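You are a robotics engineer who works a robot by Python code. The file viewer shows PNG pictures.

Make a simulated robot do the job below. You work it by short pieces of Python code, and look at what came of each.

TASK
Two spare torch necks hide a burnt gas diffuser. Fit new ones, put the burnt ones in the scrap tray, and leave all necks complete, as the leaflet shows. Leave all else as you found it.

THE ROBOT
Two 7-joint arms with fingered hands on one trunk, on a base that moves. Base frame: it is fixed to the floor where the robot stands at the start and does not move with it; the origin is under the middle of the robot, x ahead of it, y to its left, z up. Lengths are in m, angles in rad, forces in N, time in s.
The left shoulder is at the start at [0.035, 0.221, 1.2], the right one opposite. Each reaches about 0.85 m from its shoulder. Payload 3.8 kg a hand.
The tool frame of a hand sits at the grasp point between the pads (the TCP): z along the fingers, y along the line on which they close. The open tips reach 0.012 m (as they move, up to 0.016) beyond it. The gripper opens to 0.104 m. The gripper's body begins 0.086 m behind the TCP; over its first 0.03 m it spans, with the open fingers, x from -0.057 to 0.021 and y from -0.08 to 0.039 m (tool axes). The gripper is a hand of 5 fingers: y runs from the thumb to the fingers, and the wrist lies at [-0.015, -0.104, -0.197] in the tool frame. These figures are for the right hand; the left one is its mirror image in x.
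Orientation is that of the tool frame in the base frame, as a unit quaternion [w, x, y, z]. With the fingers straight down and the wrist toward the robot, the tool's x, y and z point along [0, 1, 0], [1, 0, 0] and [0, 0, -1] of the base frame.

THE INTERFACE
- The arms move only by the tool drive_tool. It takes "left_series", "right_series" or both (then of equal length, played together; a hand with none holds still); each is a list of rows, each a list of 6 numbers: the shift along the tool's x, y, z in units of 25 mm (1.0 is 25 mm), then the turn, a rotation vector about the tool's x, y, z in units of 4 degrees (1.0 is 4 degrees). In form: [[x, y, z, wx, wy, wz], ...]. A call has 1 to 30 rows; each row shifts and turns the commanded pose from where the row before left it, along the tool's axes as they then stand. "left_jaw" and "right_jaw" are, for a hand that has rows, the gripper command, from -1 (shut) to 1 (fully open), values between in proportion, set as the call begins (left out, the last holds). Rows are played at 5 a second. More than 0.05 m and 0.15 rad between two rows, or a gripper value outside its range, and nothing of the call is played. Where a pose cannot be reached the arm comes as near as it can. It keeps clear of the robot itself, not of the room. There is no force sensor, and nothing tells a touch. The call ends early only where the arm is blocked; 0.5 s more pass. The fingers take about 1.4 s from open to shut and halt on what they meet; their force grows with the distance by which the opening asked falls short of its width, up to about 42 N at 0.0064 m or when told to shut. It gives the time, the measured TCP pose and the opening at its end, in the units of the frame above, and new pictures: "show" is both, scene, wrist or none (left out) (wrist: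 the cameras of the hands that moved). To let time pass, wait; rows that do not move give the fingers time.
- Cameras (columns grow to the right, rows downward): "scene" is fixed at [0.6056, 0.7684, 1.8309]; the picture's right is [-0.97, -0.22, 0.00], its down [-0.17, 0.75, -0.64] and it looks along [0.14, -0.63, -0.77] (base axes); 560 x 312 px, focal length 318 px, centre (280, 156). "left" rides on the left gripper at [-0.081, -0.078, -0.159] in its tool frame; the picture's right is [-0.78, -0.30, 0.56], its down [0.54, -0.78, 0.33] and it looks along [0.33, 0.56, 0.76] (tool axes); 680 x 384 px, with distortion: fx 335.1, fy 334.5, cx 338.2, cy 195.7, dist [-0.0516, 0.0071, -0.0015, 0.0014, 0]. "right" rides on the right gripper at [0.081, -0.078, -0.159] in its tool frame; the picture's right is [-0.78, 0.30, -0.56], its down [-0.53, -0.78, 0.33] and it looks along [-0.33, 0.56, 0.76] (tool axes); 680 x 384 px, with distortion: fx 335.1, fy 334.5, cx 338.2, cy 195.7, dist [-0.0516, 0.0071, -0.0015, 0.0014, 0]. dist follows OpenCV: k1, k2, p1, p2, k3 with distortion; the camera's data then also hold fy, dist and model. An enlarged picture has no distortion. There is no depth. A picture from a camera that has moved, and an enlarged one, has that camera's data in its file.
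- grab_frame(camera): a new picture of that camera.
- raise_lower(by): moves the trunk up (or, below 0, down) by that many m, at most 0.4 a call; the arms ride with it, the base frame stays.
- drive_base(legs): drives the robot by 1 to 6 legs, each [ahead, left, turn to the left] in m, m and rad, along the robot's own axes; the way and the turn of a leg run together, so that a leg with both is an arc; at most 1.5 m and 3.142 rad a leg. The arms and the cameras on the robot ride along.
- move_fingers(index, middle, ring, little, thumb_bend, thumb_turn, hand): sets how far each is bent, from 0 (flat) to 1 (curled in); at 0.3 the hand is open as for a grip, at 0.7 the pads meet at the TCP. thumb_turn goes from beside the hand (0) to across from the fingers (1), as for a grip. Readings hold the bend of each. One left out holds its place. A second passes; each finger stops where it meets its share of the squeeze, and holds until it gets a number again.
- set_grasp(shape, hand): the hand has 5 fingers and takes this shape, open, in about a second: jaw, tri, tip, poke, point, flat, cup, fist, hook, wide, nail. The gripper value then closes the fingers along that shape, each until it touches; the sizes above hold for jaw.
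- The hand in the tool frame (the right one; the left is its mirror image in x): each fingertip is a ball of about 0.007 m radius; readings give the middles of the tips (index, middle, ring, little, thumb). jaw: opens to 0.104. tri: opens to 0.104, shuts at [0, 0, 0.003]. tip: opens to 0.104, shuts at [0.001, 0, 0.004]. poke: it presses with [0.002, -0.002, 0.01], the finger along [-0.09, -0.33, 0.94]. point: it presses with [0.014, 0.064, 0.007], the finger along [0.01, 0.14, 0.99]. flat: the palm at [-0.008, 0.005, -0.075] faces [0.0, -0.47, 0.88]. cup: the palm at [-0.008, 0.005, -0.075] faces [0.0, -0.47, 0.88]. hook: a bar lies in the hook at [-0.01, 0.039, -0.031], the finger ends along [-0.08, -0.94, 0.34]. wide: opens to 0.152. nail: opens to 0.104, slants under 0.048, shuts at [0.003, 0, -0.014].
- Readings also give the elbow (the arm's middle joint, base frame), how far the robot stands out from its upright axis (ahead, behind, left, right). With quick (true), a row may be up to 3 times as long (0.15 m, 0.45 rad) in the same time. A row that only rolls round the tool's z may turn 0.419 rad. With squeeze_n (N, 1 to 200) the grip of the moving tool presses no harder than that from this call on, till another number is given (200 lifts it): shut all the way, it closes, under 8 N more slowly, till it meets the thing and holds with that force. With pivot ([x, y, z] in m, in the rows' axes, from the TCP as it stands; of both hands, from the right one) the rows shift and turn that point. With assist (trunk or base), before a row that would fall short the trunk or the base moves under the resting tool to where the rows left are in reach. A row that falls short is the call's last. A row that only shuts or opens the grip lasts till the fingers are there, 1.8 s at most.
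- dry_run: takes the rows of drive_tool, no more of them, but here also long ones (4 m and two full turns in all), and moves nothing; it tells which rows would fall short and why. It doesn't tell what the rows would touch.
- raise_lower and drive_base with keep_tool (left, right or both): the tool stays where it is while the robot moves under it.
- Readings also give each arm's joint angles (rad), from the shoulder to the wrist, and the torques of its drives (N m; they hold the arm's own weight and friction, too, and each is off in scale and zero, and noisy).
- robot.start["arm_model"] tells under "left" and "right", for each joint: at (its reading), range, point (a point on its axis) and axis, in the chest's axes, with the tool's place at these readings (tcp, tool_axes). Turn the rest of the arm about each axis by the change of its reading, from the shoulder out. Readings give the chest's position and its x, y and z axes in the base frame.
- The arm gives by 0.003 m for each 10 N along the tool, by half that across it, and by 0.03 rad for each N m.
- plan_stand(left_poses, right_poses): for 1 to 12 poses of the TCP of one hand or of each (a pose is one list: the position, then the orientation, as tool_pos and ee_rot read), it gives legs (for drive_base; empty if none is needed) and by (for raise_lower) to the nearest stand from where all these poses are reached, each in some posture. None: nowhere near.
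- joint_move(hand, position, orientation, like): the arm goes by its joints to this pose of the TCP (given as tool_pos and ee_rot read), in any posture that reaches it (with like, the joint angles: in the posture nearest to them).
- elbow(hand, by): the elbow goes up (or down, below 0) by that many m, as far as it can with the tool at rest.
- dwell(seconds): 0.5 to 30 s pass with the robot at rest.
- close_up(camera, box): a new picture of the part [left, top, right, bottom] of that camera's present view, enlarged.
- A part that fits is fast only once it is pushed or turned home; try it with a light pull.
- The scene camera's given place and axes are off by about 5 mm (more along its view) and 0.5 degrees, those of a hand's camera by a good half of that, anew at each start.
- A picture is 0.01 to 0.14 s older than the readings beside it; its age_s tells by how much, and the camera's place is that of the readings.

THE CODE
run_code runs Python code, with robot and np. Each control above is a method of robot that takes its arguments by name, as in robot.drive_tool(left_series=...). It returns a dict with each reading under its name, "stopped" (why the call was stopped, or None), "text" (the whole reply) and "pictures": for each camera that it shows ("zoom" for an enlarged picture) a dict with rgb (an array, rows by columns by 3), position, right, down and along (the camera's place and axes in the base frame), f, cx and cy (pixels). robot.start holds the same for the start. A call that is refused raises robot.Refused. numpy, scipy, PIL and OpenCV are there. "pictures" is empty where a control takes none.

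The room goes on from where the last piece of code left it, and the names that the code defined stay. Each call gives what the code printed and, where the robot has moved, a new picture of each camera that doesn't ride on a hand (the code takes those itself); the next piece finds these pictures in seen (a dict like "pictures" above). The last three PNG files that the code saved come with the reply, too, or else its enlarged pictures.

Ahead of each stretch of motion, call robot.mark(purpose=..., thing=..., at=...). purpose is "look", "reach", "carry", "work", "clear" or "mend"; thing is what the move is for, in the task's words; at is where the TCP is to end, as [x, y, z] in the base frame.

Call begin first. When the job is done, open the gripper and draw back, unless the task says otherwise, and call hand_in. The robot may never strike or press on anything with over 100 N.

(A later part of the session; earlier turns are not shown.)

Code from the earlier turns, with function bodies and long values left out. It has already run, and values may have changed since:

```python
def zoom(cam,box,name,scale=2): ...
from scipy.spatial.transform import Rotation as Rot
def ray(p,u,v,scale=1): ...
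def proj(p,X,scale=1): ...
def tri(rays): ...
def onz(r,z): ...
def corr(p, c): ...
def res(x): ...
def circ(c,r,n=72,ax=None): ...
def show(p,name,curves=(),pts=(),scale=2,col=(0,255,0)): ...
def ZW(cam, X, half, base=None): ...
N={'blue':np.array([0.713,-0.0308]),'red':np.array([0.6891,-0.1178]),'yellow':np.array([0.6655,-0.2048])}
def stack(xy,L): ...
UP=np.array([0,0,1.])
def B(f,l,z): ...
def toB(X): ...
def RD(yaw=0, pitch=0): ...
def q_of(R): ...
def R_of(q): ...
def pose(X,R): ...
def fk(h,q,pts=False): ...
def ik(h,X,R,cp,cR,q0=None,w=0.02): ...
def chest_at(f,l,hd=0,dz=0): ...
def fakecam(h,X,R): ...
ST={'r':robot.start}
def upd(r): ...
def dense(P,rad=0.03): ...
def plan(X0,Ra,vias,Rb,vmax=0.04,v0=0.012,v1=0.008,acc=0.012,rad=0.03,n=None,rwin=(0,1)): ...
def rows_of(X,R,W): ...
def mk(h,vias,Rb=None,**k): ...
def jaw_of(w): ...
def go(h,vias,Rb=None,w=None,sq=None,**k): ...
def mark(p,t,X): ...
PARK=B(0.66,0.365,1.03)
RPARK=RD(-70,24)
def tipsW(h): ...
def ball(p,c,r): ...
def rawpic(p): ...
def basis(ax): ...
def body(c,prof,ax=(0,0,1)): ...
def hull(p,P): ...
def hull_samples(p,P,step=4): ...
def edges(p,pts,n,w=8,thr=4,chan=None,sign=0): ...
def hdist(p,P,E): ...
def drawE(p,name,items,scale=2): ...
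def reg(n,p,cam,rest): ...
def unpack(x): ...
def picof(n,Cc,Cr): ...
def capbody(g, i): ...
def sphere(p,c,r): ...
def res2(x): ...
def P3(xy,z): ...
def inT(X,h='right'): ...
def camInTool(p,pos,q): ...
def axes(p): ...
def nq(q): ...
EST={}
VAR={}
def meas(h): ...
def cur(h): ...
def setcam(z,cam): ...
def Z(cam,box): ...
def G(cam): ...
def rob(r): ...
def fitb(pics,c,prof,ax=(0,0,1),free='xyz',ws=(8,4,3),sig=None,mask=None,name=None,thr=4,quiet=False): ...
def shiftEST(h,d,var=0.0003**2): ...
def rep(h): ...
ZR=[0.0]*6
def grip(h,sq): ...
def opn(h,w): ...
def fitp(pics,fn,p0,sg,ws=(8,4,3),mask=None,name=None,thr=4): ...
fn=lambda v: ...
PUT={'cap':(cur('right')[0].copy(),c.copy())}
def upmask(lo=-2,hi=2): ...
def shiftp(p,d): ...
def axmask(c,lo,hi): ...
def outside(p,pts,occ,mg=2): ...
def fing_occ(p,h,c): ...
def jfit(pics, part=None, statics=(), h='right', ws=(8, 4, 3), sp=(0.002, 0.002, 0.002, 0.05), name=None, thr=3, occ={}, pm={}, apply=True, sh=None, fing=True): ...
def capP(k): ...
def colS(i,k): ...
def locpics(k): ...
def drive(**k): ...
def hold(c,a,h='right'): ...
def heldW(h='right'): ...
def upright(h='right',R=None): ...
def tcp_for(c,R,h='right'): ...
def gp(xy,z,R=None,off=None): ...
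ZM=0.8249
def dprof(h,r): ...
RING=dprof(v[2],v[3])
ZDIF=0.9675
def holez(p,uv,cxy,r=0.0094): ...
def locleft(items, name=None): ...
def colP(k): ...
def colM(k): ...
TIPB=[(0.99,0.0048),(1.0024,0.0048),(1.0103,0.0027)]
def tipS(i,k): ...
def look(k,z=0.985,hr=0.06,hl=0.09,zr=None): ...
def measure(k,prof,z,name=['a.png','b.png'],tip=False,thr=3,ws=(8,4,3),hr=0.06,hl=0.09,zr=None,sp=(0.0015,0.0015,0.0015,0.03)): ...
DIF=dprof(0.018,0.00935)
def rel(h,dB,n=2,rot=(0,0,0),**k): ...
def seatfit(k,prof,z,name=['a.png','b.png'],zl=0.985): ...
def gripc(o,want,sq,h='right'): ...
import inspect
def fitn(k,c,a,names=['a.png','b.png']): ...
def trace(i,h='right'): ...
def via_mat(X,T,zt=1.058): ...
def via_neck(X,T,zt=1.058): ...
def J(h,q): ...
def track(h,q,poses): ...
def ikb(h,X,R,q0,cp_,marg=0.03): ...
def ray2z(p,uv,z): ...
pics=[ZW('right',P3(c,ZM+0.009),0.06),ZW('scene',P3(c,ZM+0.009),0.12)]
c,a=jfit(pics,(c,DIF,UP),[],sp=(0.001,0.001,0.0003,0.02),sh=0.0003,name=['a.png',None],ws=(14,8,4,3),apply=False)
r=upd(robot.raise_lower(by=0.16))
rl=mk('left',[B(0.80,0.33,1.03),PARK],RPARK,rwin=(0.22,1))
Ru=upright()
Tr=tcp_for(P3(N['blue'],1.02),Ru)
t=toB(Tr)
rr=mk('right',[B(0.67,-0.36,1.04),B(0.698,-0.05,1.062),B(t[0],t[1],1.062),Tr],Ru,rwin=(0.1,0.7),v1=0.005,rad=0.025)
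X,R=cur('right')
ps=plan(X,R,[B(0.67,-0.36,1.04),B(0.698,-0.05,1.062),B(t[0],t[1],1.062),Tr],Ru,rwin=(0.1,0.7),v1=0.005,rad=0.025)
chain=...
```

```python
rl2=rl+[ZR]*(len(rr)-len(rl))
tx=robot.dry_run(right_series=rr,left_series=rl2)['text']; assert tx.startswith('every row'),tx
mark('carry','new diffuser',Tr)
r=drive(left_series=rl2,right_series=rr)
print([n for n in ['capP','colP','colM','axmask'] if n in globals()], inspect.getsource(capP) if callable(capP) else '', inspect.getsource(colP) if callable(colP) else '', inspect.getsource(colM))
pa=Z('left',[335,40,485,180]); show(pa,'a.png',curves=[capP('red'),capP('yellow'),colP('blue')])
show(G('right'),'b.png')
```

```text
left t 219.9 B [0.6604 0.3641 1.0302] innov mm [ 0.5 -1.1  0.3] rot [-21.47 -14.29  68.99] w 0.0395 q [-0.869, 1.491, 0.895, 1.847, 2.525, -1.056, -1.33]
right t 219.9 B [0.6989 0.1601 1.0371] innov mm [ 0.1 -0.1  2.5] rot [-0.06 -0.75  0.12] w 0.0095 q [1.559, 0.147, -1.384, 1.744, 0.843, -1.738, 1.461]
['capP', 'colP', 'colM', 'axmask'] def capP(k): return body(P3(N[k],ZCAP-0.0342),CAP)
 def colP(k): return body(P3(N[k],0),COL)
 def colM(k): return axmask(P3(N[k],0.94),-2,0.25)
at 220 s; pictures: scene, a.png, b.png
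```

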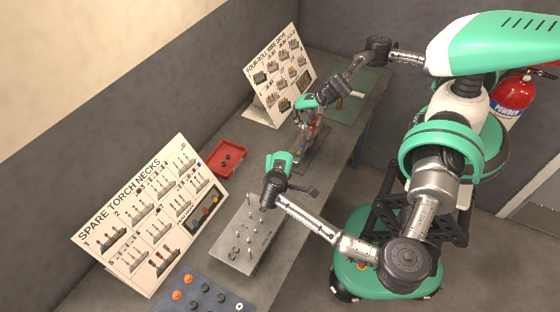

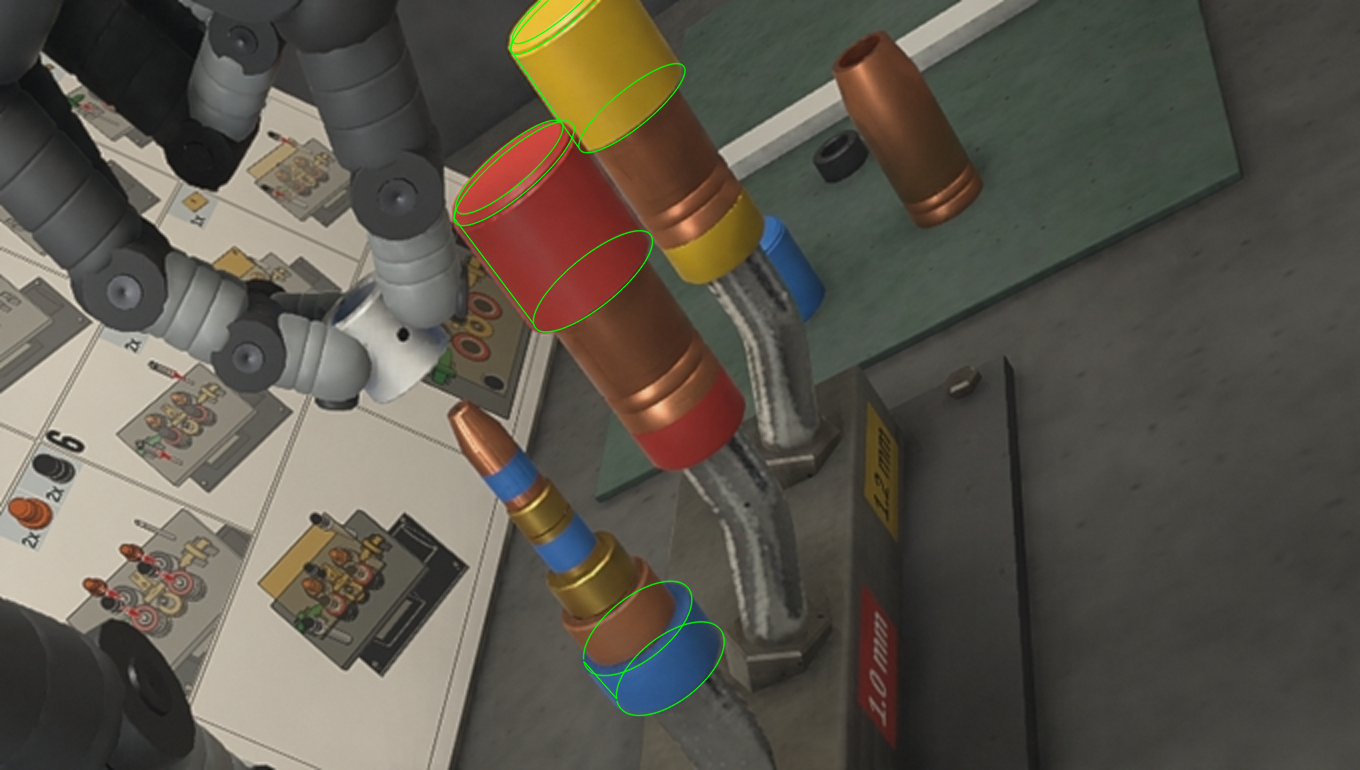

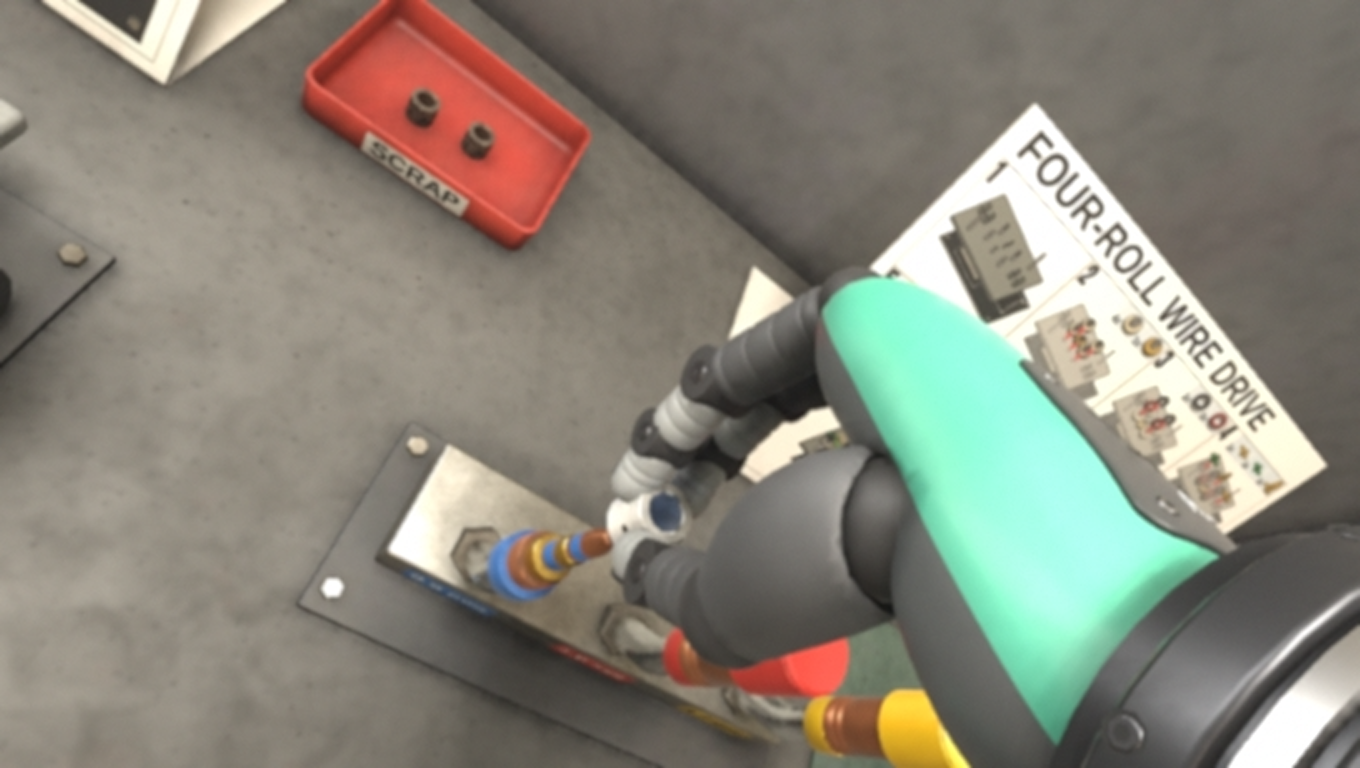

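```python
locleft([(pa,capP('red'),None),(pa,capP('yellow'),None),(pa,colP('blue'),colM('blue')),(pa,colP('red'),colM('red')),(pa,colP('yellow'),colM('yellow')),(pa,body(P3(N['blue'],0),TIPB),axmask(P3(N['blue'],1.0),-0.3,2))])
VAR['right']=0.0015**2
c,a=measure('blue',DIF,1.0,hr=0.07,hl=0.10,zr=0.995,ws=(14,8,4,3),tip=True)
```

```text
left corr [-0.     -0.0001 -0.0001 -0.      0.0013  0.    ] [(51, 76), (38, 44), (29, 33), (22, 29), (14, 26), (26, 29)]
 hand shift mm [0.71 0.86 0.78] other cam [0.14 0.03 0.13] [('rp', 31, 46), ('lp', 23, 30), ('sp', 9, 13), ('rs', 53, 59), ('ls', 36, 45), ('rs', 13, 26), ('ls', 37, 38)]
 part B [0.7004 0.1607 1.0228] tilt [ 2.58 -1.97] in tool [-0.0001  0.0008  0.0151] TCP [0.6996 0.161  1.0379]
 err mm [1.72 1.14] z 1.0228
at 220 s; pictures: a.png, b.png
```

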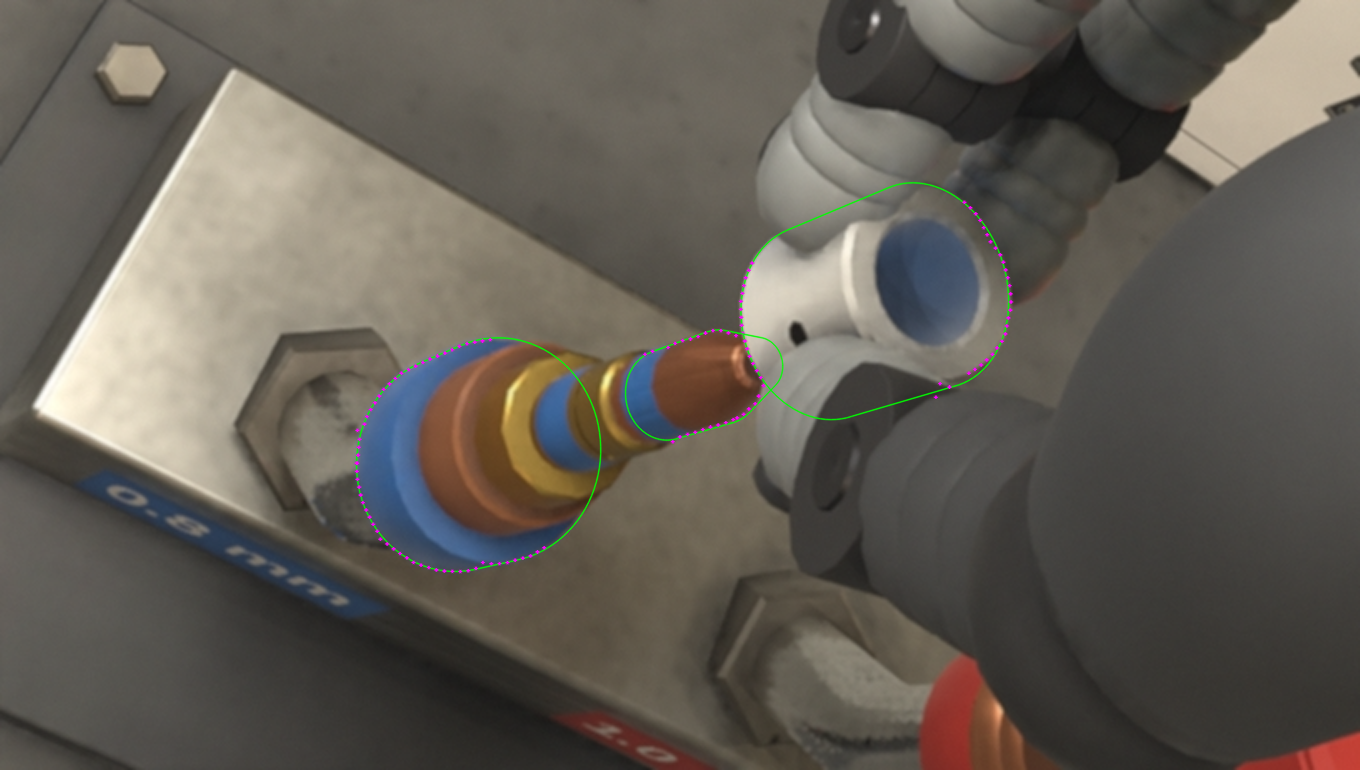

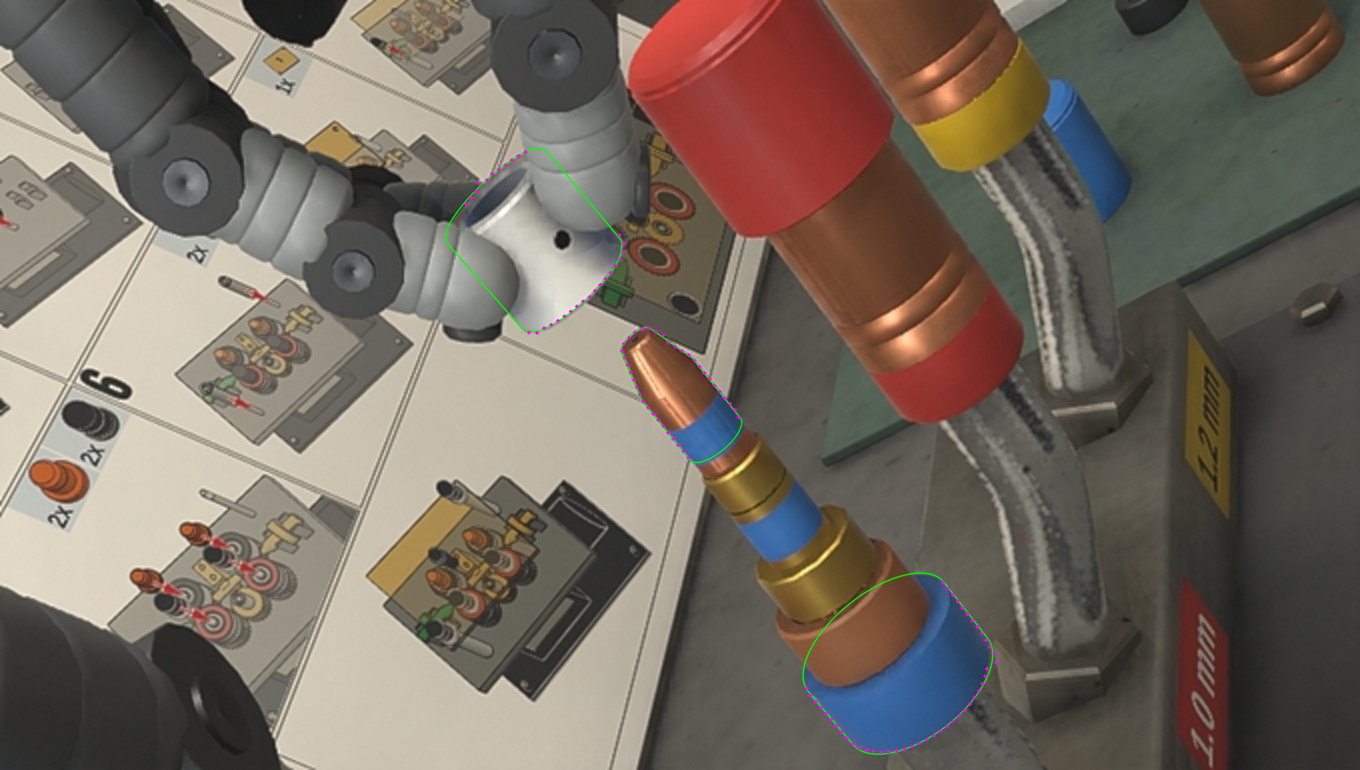

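```python
Ru=upright()
T1=tcp_for(P3(N['blue'],1.011),Ru); Tc=tcp_for(P3(N['blue'],0.9895),Ru)
mark('work','new diffuser',Tc)
r=go('right',[T1,Tc],Ru,vmax=0.007,v0=0.005,v1=0.004,acc=0.002,rad=0.004,rwin=(0,0.4))
c,a=measure('blue',DIF,0.99,hr=0.06,hl=0.09,zr=0.985,ws=(10,6,4,3),tip=False)
```

```text
right t 221.5 B [0.6976 0.1602 1.004 ] innov mm [ 0.9 -0.4 -1.6] rot [-2.63 -2.61  0.21] w 0.0106 q [1.518, 0.141, -1.461, 1.763, 0.752, -1.719, 1.499]
 hand shift mm [0.85 0.75 0.05] other cam [-0.   -0.03  0.08] [('rp', 38, 52), ('lp', 29, 33), ('sp', 8, 11), ('rs', 66, 69), ('ls', 40, 51)]
 part B [0.6992 0.1596 0.989 ] tilt [1.12 0.76] in tool [-0.0007  0.0001  0.0151] TCP [0.6984 0.161  1.004 ]
 err mm [0.51 0.05] z 0.989
at 222 s; pictures: scene, a.png, b.png
```

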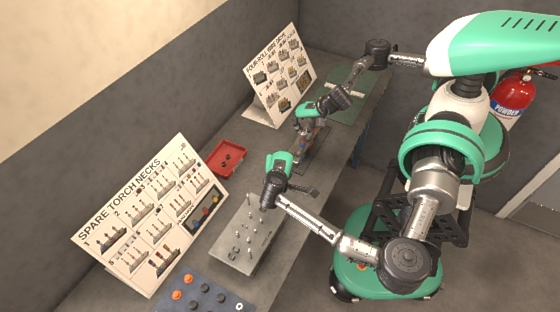

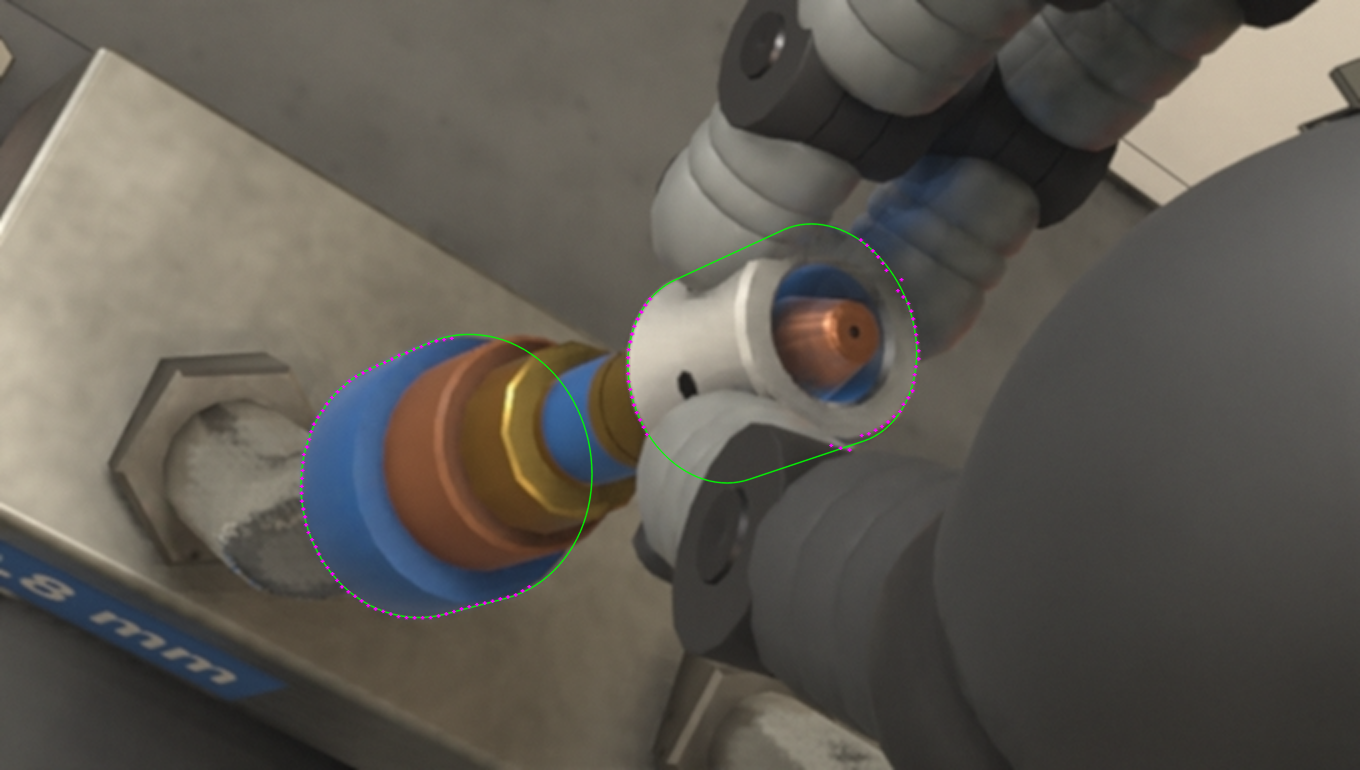

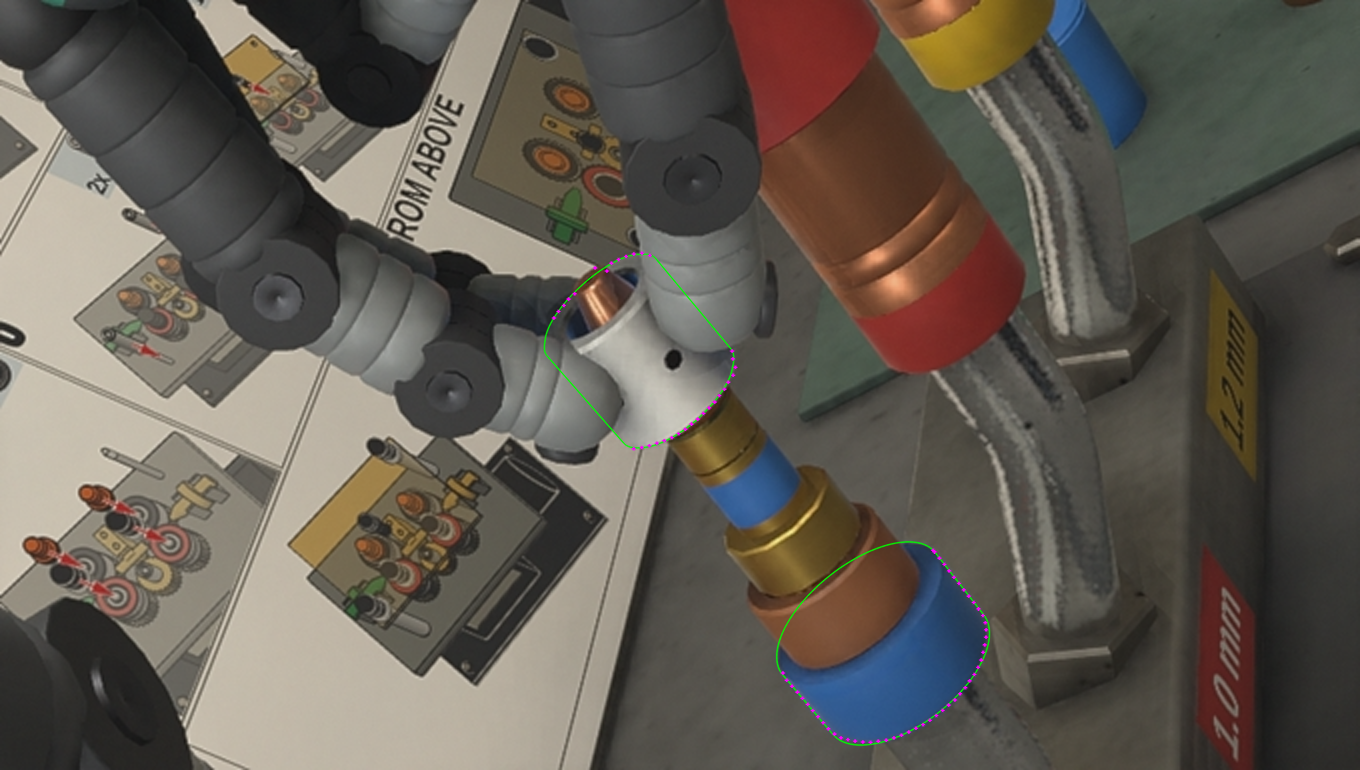

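```python
R=cur('right')[1]; Ru=upright(R=R); Ru=Rot.from_rotvec(0.6*Rot.from_matrix(Ru@R.T).as_rotvec()).as_matrix()@R
T1=tcp_for(P3(N['blue'],0.986),Ru); Tc=tcp_for(P3(N['blue'],ZDIF-0.003)+B(0,-0.0004,0),Ru)
mark('work','new diffuser',Tc)
r=go('right',[T1,Tc],Ru,vmax=0.005,v0=0.003,v1=0.002,acc=0.001,rad=0.002,rwin=(0,0.3))
pics,st,pm=look('blue',z=0.98,hr=0.06,hl=0.09)
st2=st+[tipS(0,'blue'),tipS(1,'blue')]
jfit(pics,None,st2,sh=0.003,ws=(14,7,3))
pics,st,pm=look('blue',z=0.98,hr=0.06,hl=0.09)
c,a=jfit(pics,(P3(N['blue'],ZDIF),DIF,UP),st2,pm=pm,name=['a.png','b.png'],sh=0.0007,sp=(0.0007,0.0007,0.0015,0.03),ws=(10,5,3,3))
print(toB(Tc),ST['r']['right_joint torques'])
```

```text
right t 223.2 B [0.6973 0.1601 0.9802] innov mm [-1.2 -0.9  2.1] rot [-3.29 -2.18  0.17] w 0.0088 q [1.482, 0.152, -1.494, 1.77, 0.702, -1.688, 1.522]
 hand shift mm [-0.2   1.02  2.77] other cam [-0.27 -0.18  0.2 ] [('rs', 69, 73), ('ls', 37, 52), ('rs', 44, 56), ('ls', 42, 44)]
 TCP [0.6971 0.1611 0.9829]
 hand shift mm [0.01 0.01 0.  ] other cam [-0.28 -0.18  0.18] [('rp', 29, 37), ('lp', 22, 27), ('sp', 9, 11), ('rs', 72, 75), ('ls', 36, 52), ('rs', 34, 45), ('ls', 39, 44)]
 part B [0.6984 0.1597 0.9675] tilt [-0.06 -1.06] in tool [-0.0009  0.0004  0.0155] TCP [0.6972 0.1611 0.9829]
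[0.6977 0.1604 0.9795] [13.75, 0.61, 6.9, -0.22, -0.2, -0.7, -0.2]
at 223 s; pictures: scene, a.png, b.png
```

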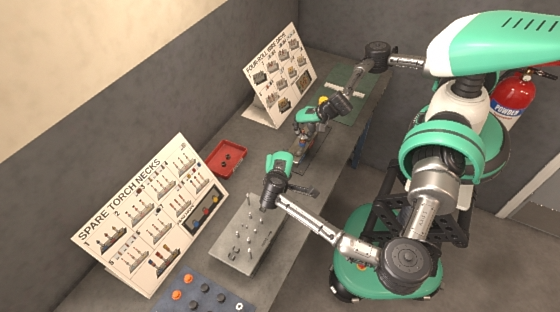

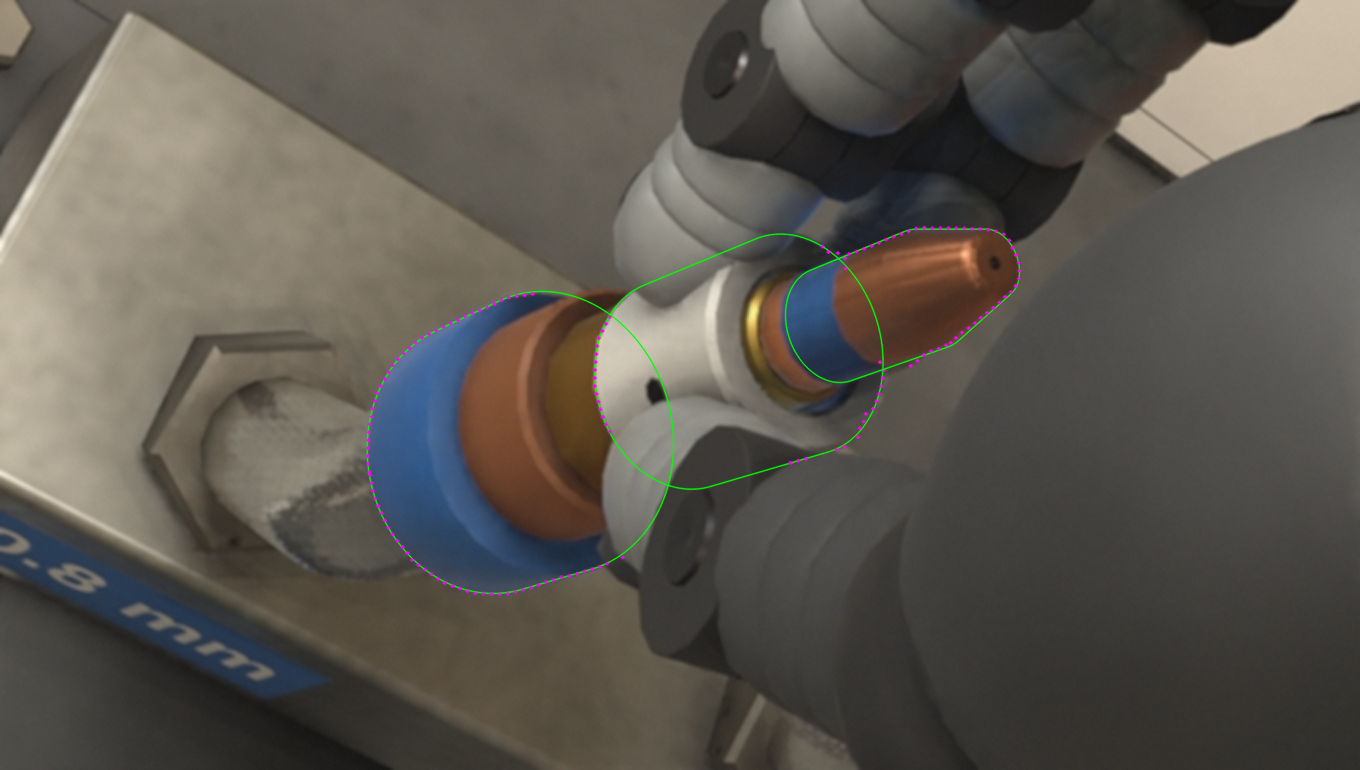

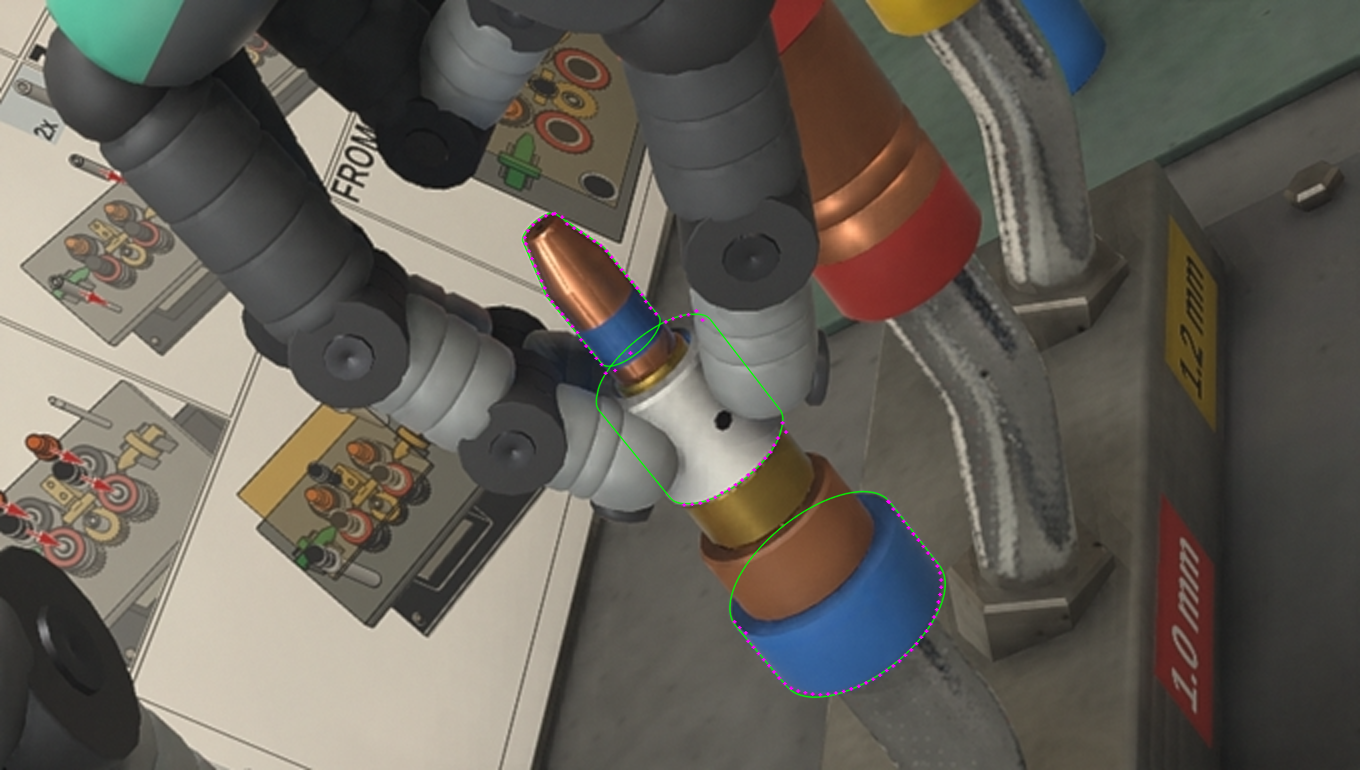

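```python
EST['right']=(Tc.copy(),Ru); VAR['right']=0.001**2
mark('clear','new diffuser',Tc+[0,0,0.003])
r=rel('right',(0,0,0.003),n=3,right_jaw=jaw_of(0.042))
pics,st,pm=look('blue',z=0.98,hr=0.06,hl=0.09)
c,a=jfit(pics,(P3(N['blue'],ZDIF),DIF,UP),st2,pm=pm,name=['c.png',None],sh=0.001,sp=(0.0007,0.0007,0.0015,0.03),ws=(10,5,3,3))
assert abs(c[2]-ZDIF)<0.001
X,R=cur('right'); x=toB(X)
T=gp(PUT['ring'][1],ZM+0.013,off=(-0.0005,0,0)); t=toB(T)
rows=mk('right',[B(x[0],x[1],1.056),B(0.706,-0.10,1.05),B(0.718,t[1]+0.025,1.0),B(t[0],t[1],0.92),T],RD(),v0=0.01,v1=0.004,acc=0.011,rad=0.025,rwin=(0.12,0.8))
tx=robot.dry_run(right_series=rows)['text']; assert tx.startswith('every row'),tx
mark('reach','black ring',T)
r=drive(right_series=rows)
cR=PUT['ring'][1]
pics=[ZW('right',P3(cR,ZM+0.005),0.05),ZW('scene',P3(cR,ZM+0.005),0.1)]
c,a=jfit(pics,(P3(cR,ZM),RING,UP),[],sp=(0.0007,0.0007,0.0001,0.002),sh=0.0015,name=['a.png','b.png'],ws=(12,8,4,3),thr=1.5,apply=True)
```

```text
right t 224.2 B [0.697  0.1593 0.982 ] innov mm [-1.  -1.5 -0.6] rot [-3.21 -2.29  0.13] w 0.0264 q [1.497, 0.154, -1.506, 1.775, 0.716, -1.684, 1.534]
 hand shift mm [0.2  0.63 0.5 ] other cam [ 0.08 -0.08  0.26] [('rp', 62, 90), ('lp', 47, 56), ('sp', 20, 28), ('rs', 72, 74), ('ls', 40, 52), ('rs', 25, 48), ('ls', 36, 44)]
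 part B [0.6979 0.1599 0.9676] tilt [ 1.45 -0.49] in tool [ 0.0005 -0.0001  0.015 ] TCP [0.6972 0.16   0.9825]
right t 228.6 B [ 0.7235 -0.2812  0.8375] innov mm [ 1.1 -1.5 -0.5] rot [-0.1  -0.07 -0.22] w 0.0417 q [1.077, 1.377, -1.424, 1.925, 0.78, -0.724, 0.897]
 hand shift mm [-0.25  0.35 -0.55] other cam [0. 0. 0.] [('rp', 107, 111), ('sp', 43, 45)]
 part B [ 0.7222 -0.2802  0.8249] tilt [ 0. -0.] in tool [ 0.0006 -0.001   0.0121] TCP [ 0.7232 -0.2809  0.837 ]
at 229 s; pictures: scene, c.png, a.png, b.png
```

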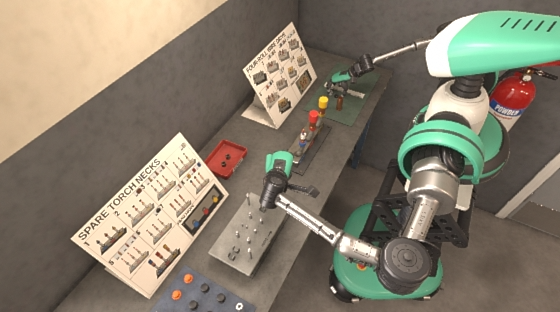

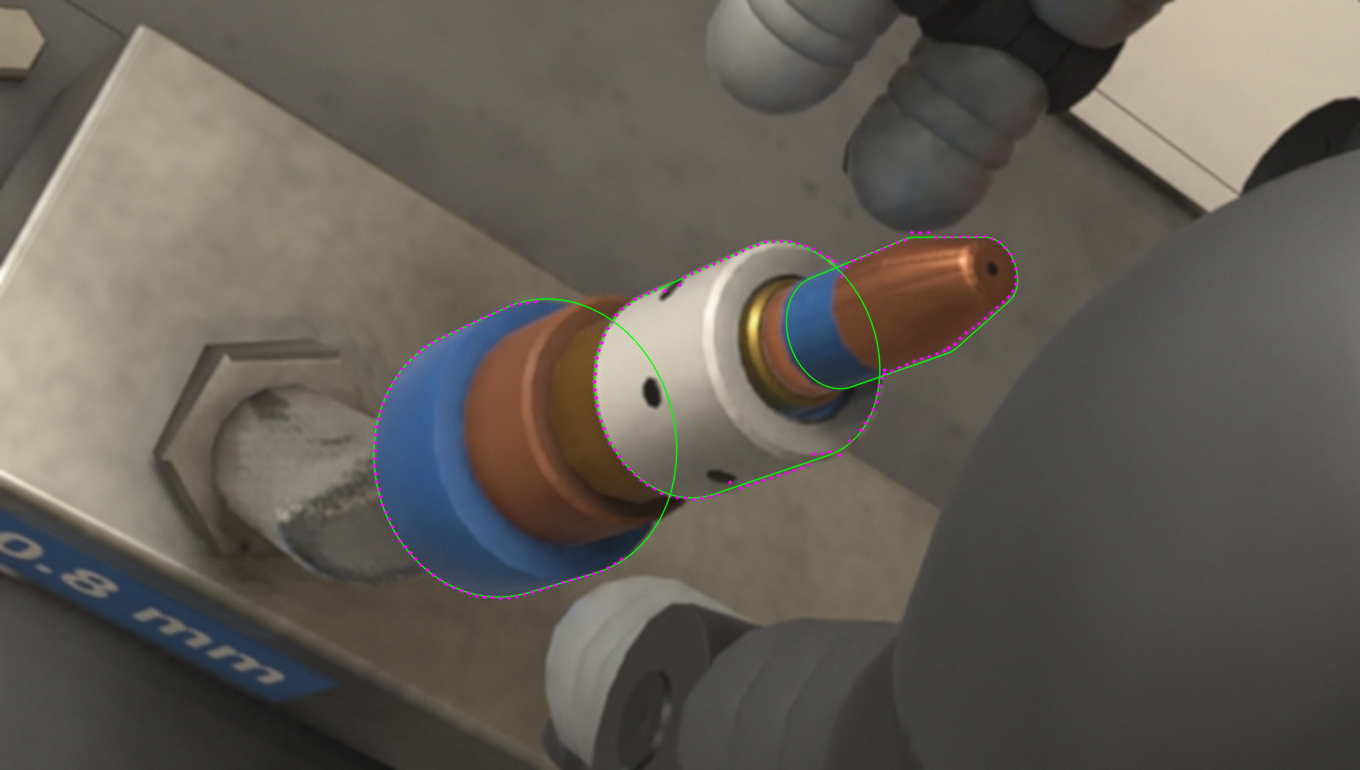

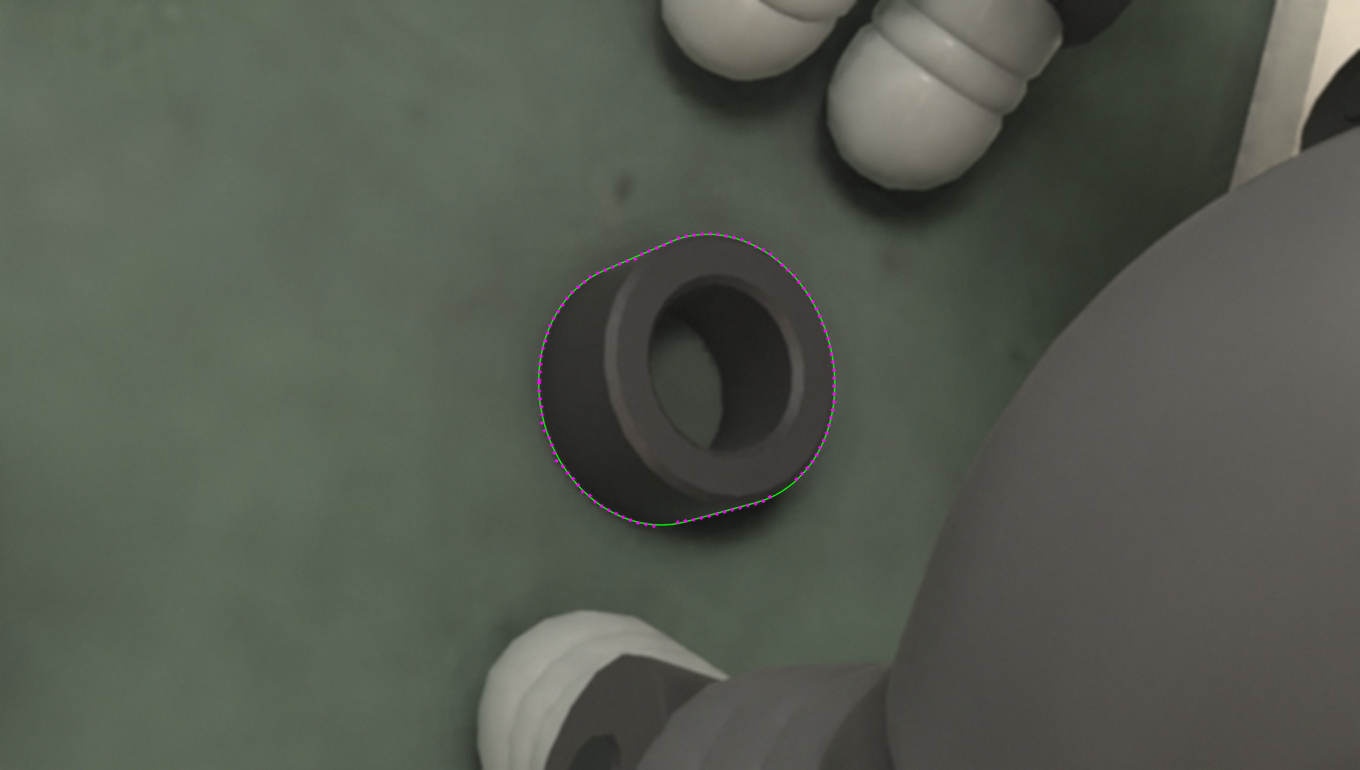

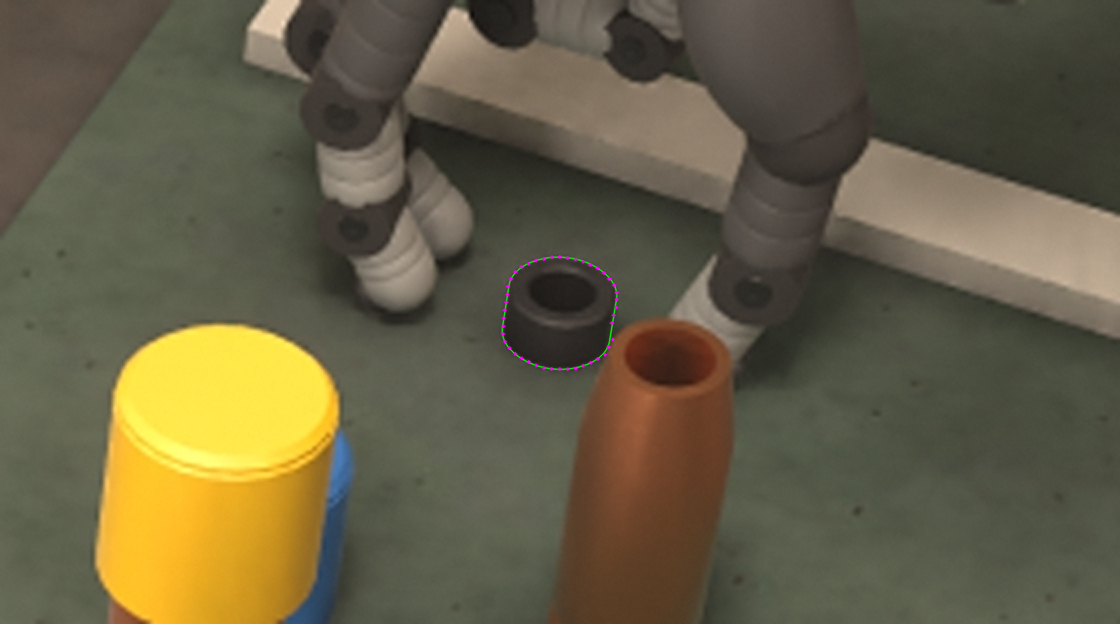

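```python
mark('reach','black ring',cur('right')[0])
gripc(inT(c),(-0.0002,0.0003,0.0113),11)
pics=[ZW('right',P3(c,ZM+0.005),0.05),ZW('scene',P3(c,ZM+0.005),0.1)]
c,a=jfit(pics,(c,RING,UP),[],sp=(0.001,0.001,0.0003,0.02),sh=0.0006,name=['c.png',None],ws=(14,8,4,3),thr=1.5,apply=False); hold(c,a)
assert ST['r']['right_width']>0.006
X,R=cur('right'); x=toB(X); Ru=upright(); T=tcp_for(P3(N['blue'],1.017),Ru); t=toB(T)
rows=mk('right',[B(x[0],x[1],0.93),B(0.716,x[1]+0.035,1.01),B(0.705,-0.09,1.052),B(t[0],t[1],1.056),T],Ru,v0=0.007,v1=0.005,acc=0.011,rad=0.025)
tx=robot.dry_run(right_series=rows)['text']; assert tx.startswith('every row'),tx
mark('carry','black ring',T)
r=drive(right_series=rows)
VAR['right']=0.0015**2
c,a=measure('blue',RING,1.0,hr=0.07,hl=0.10,zr=0.995,thr=1.5,ws=(14,8,4,3),tip=True)
```

```text
right t 230.2 B [ 0.7222 -0.2799  0.8365] innov mm [1.4 0.3 1.2] rot [-0.14 -0.1  -0.19] w 0.0084 q [1.075, 1.377, -1.422, 1.929, 0.775, -0.726, 0.904]
[[0.01, 0.0102, 0.0046], [-0.0082, 0.0095, 0.0052], [0.0, -0.0182, 0.0042]]
 hand shift mm [0.61 0.24 0.18] other cam [0. 0. 0.] [('rp', 53, 63), ('sp', 27, 28)]
 part B [ 0.7206 -0.2788  0.8246] tilt [-0.2   0.07] in tool [ 0.0011 -0.0017  0.0119] TCP [ 0.7222 -0.2799  0.8365]
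right t 234.2 B [0.7013 0.1593 1.0292] innov mm [1.4 1.3 0.4] rot [-0.12 -0.27 -0.17] w 0.0079 q [1.557, 0.164, -1.407, 1.749, 0.843, -1.702, 1.466]
 hand shift mm [1.1  0.25 1.74] other cam [ 0.08  0.1  -0.05] [('rp', 40, 45), ('lp', 24, 29), ('sp', 4, 14), ('rs', 56, 58), ('ls', 34, 45), ('rs', 10, 20), ('ls', 38, 38)]
 part B [0.7018 0.1603 1.0184] tilt [ 2.02 -1.59] in tool [ 0.0007 -0.0006  0.0125] TCP [0.7024 0.1596 1.0309]
 err mm [3.13 0.71] z 1.0184
at 234 s; pictures: scene, c.png, a.png, b.png
```

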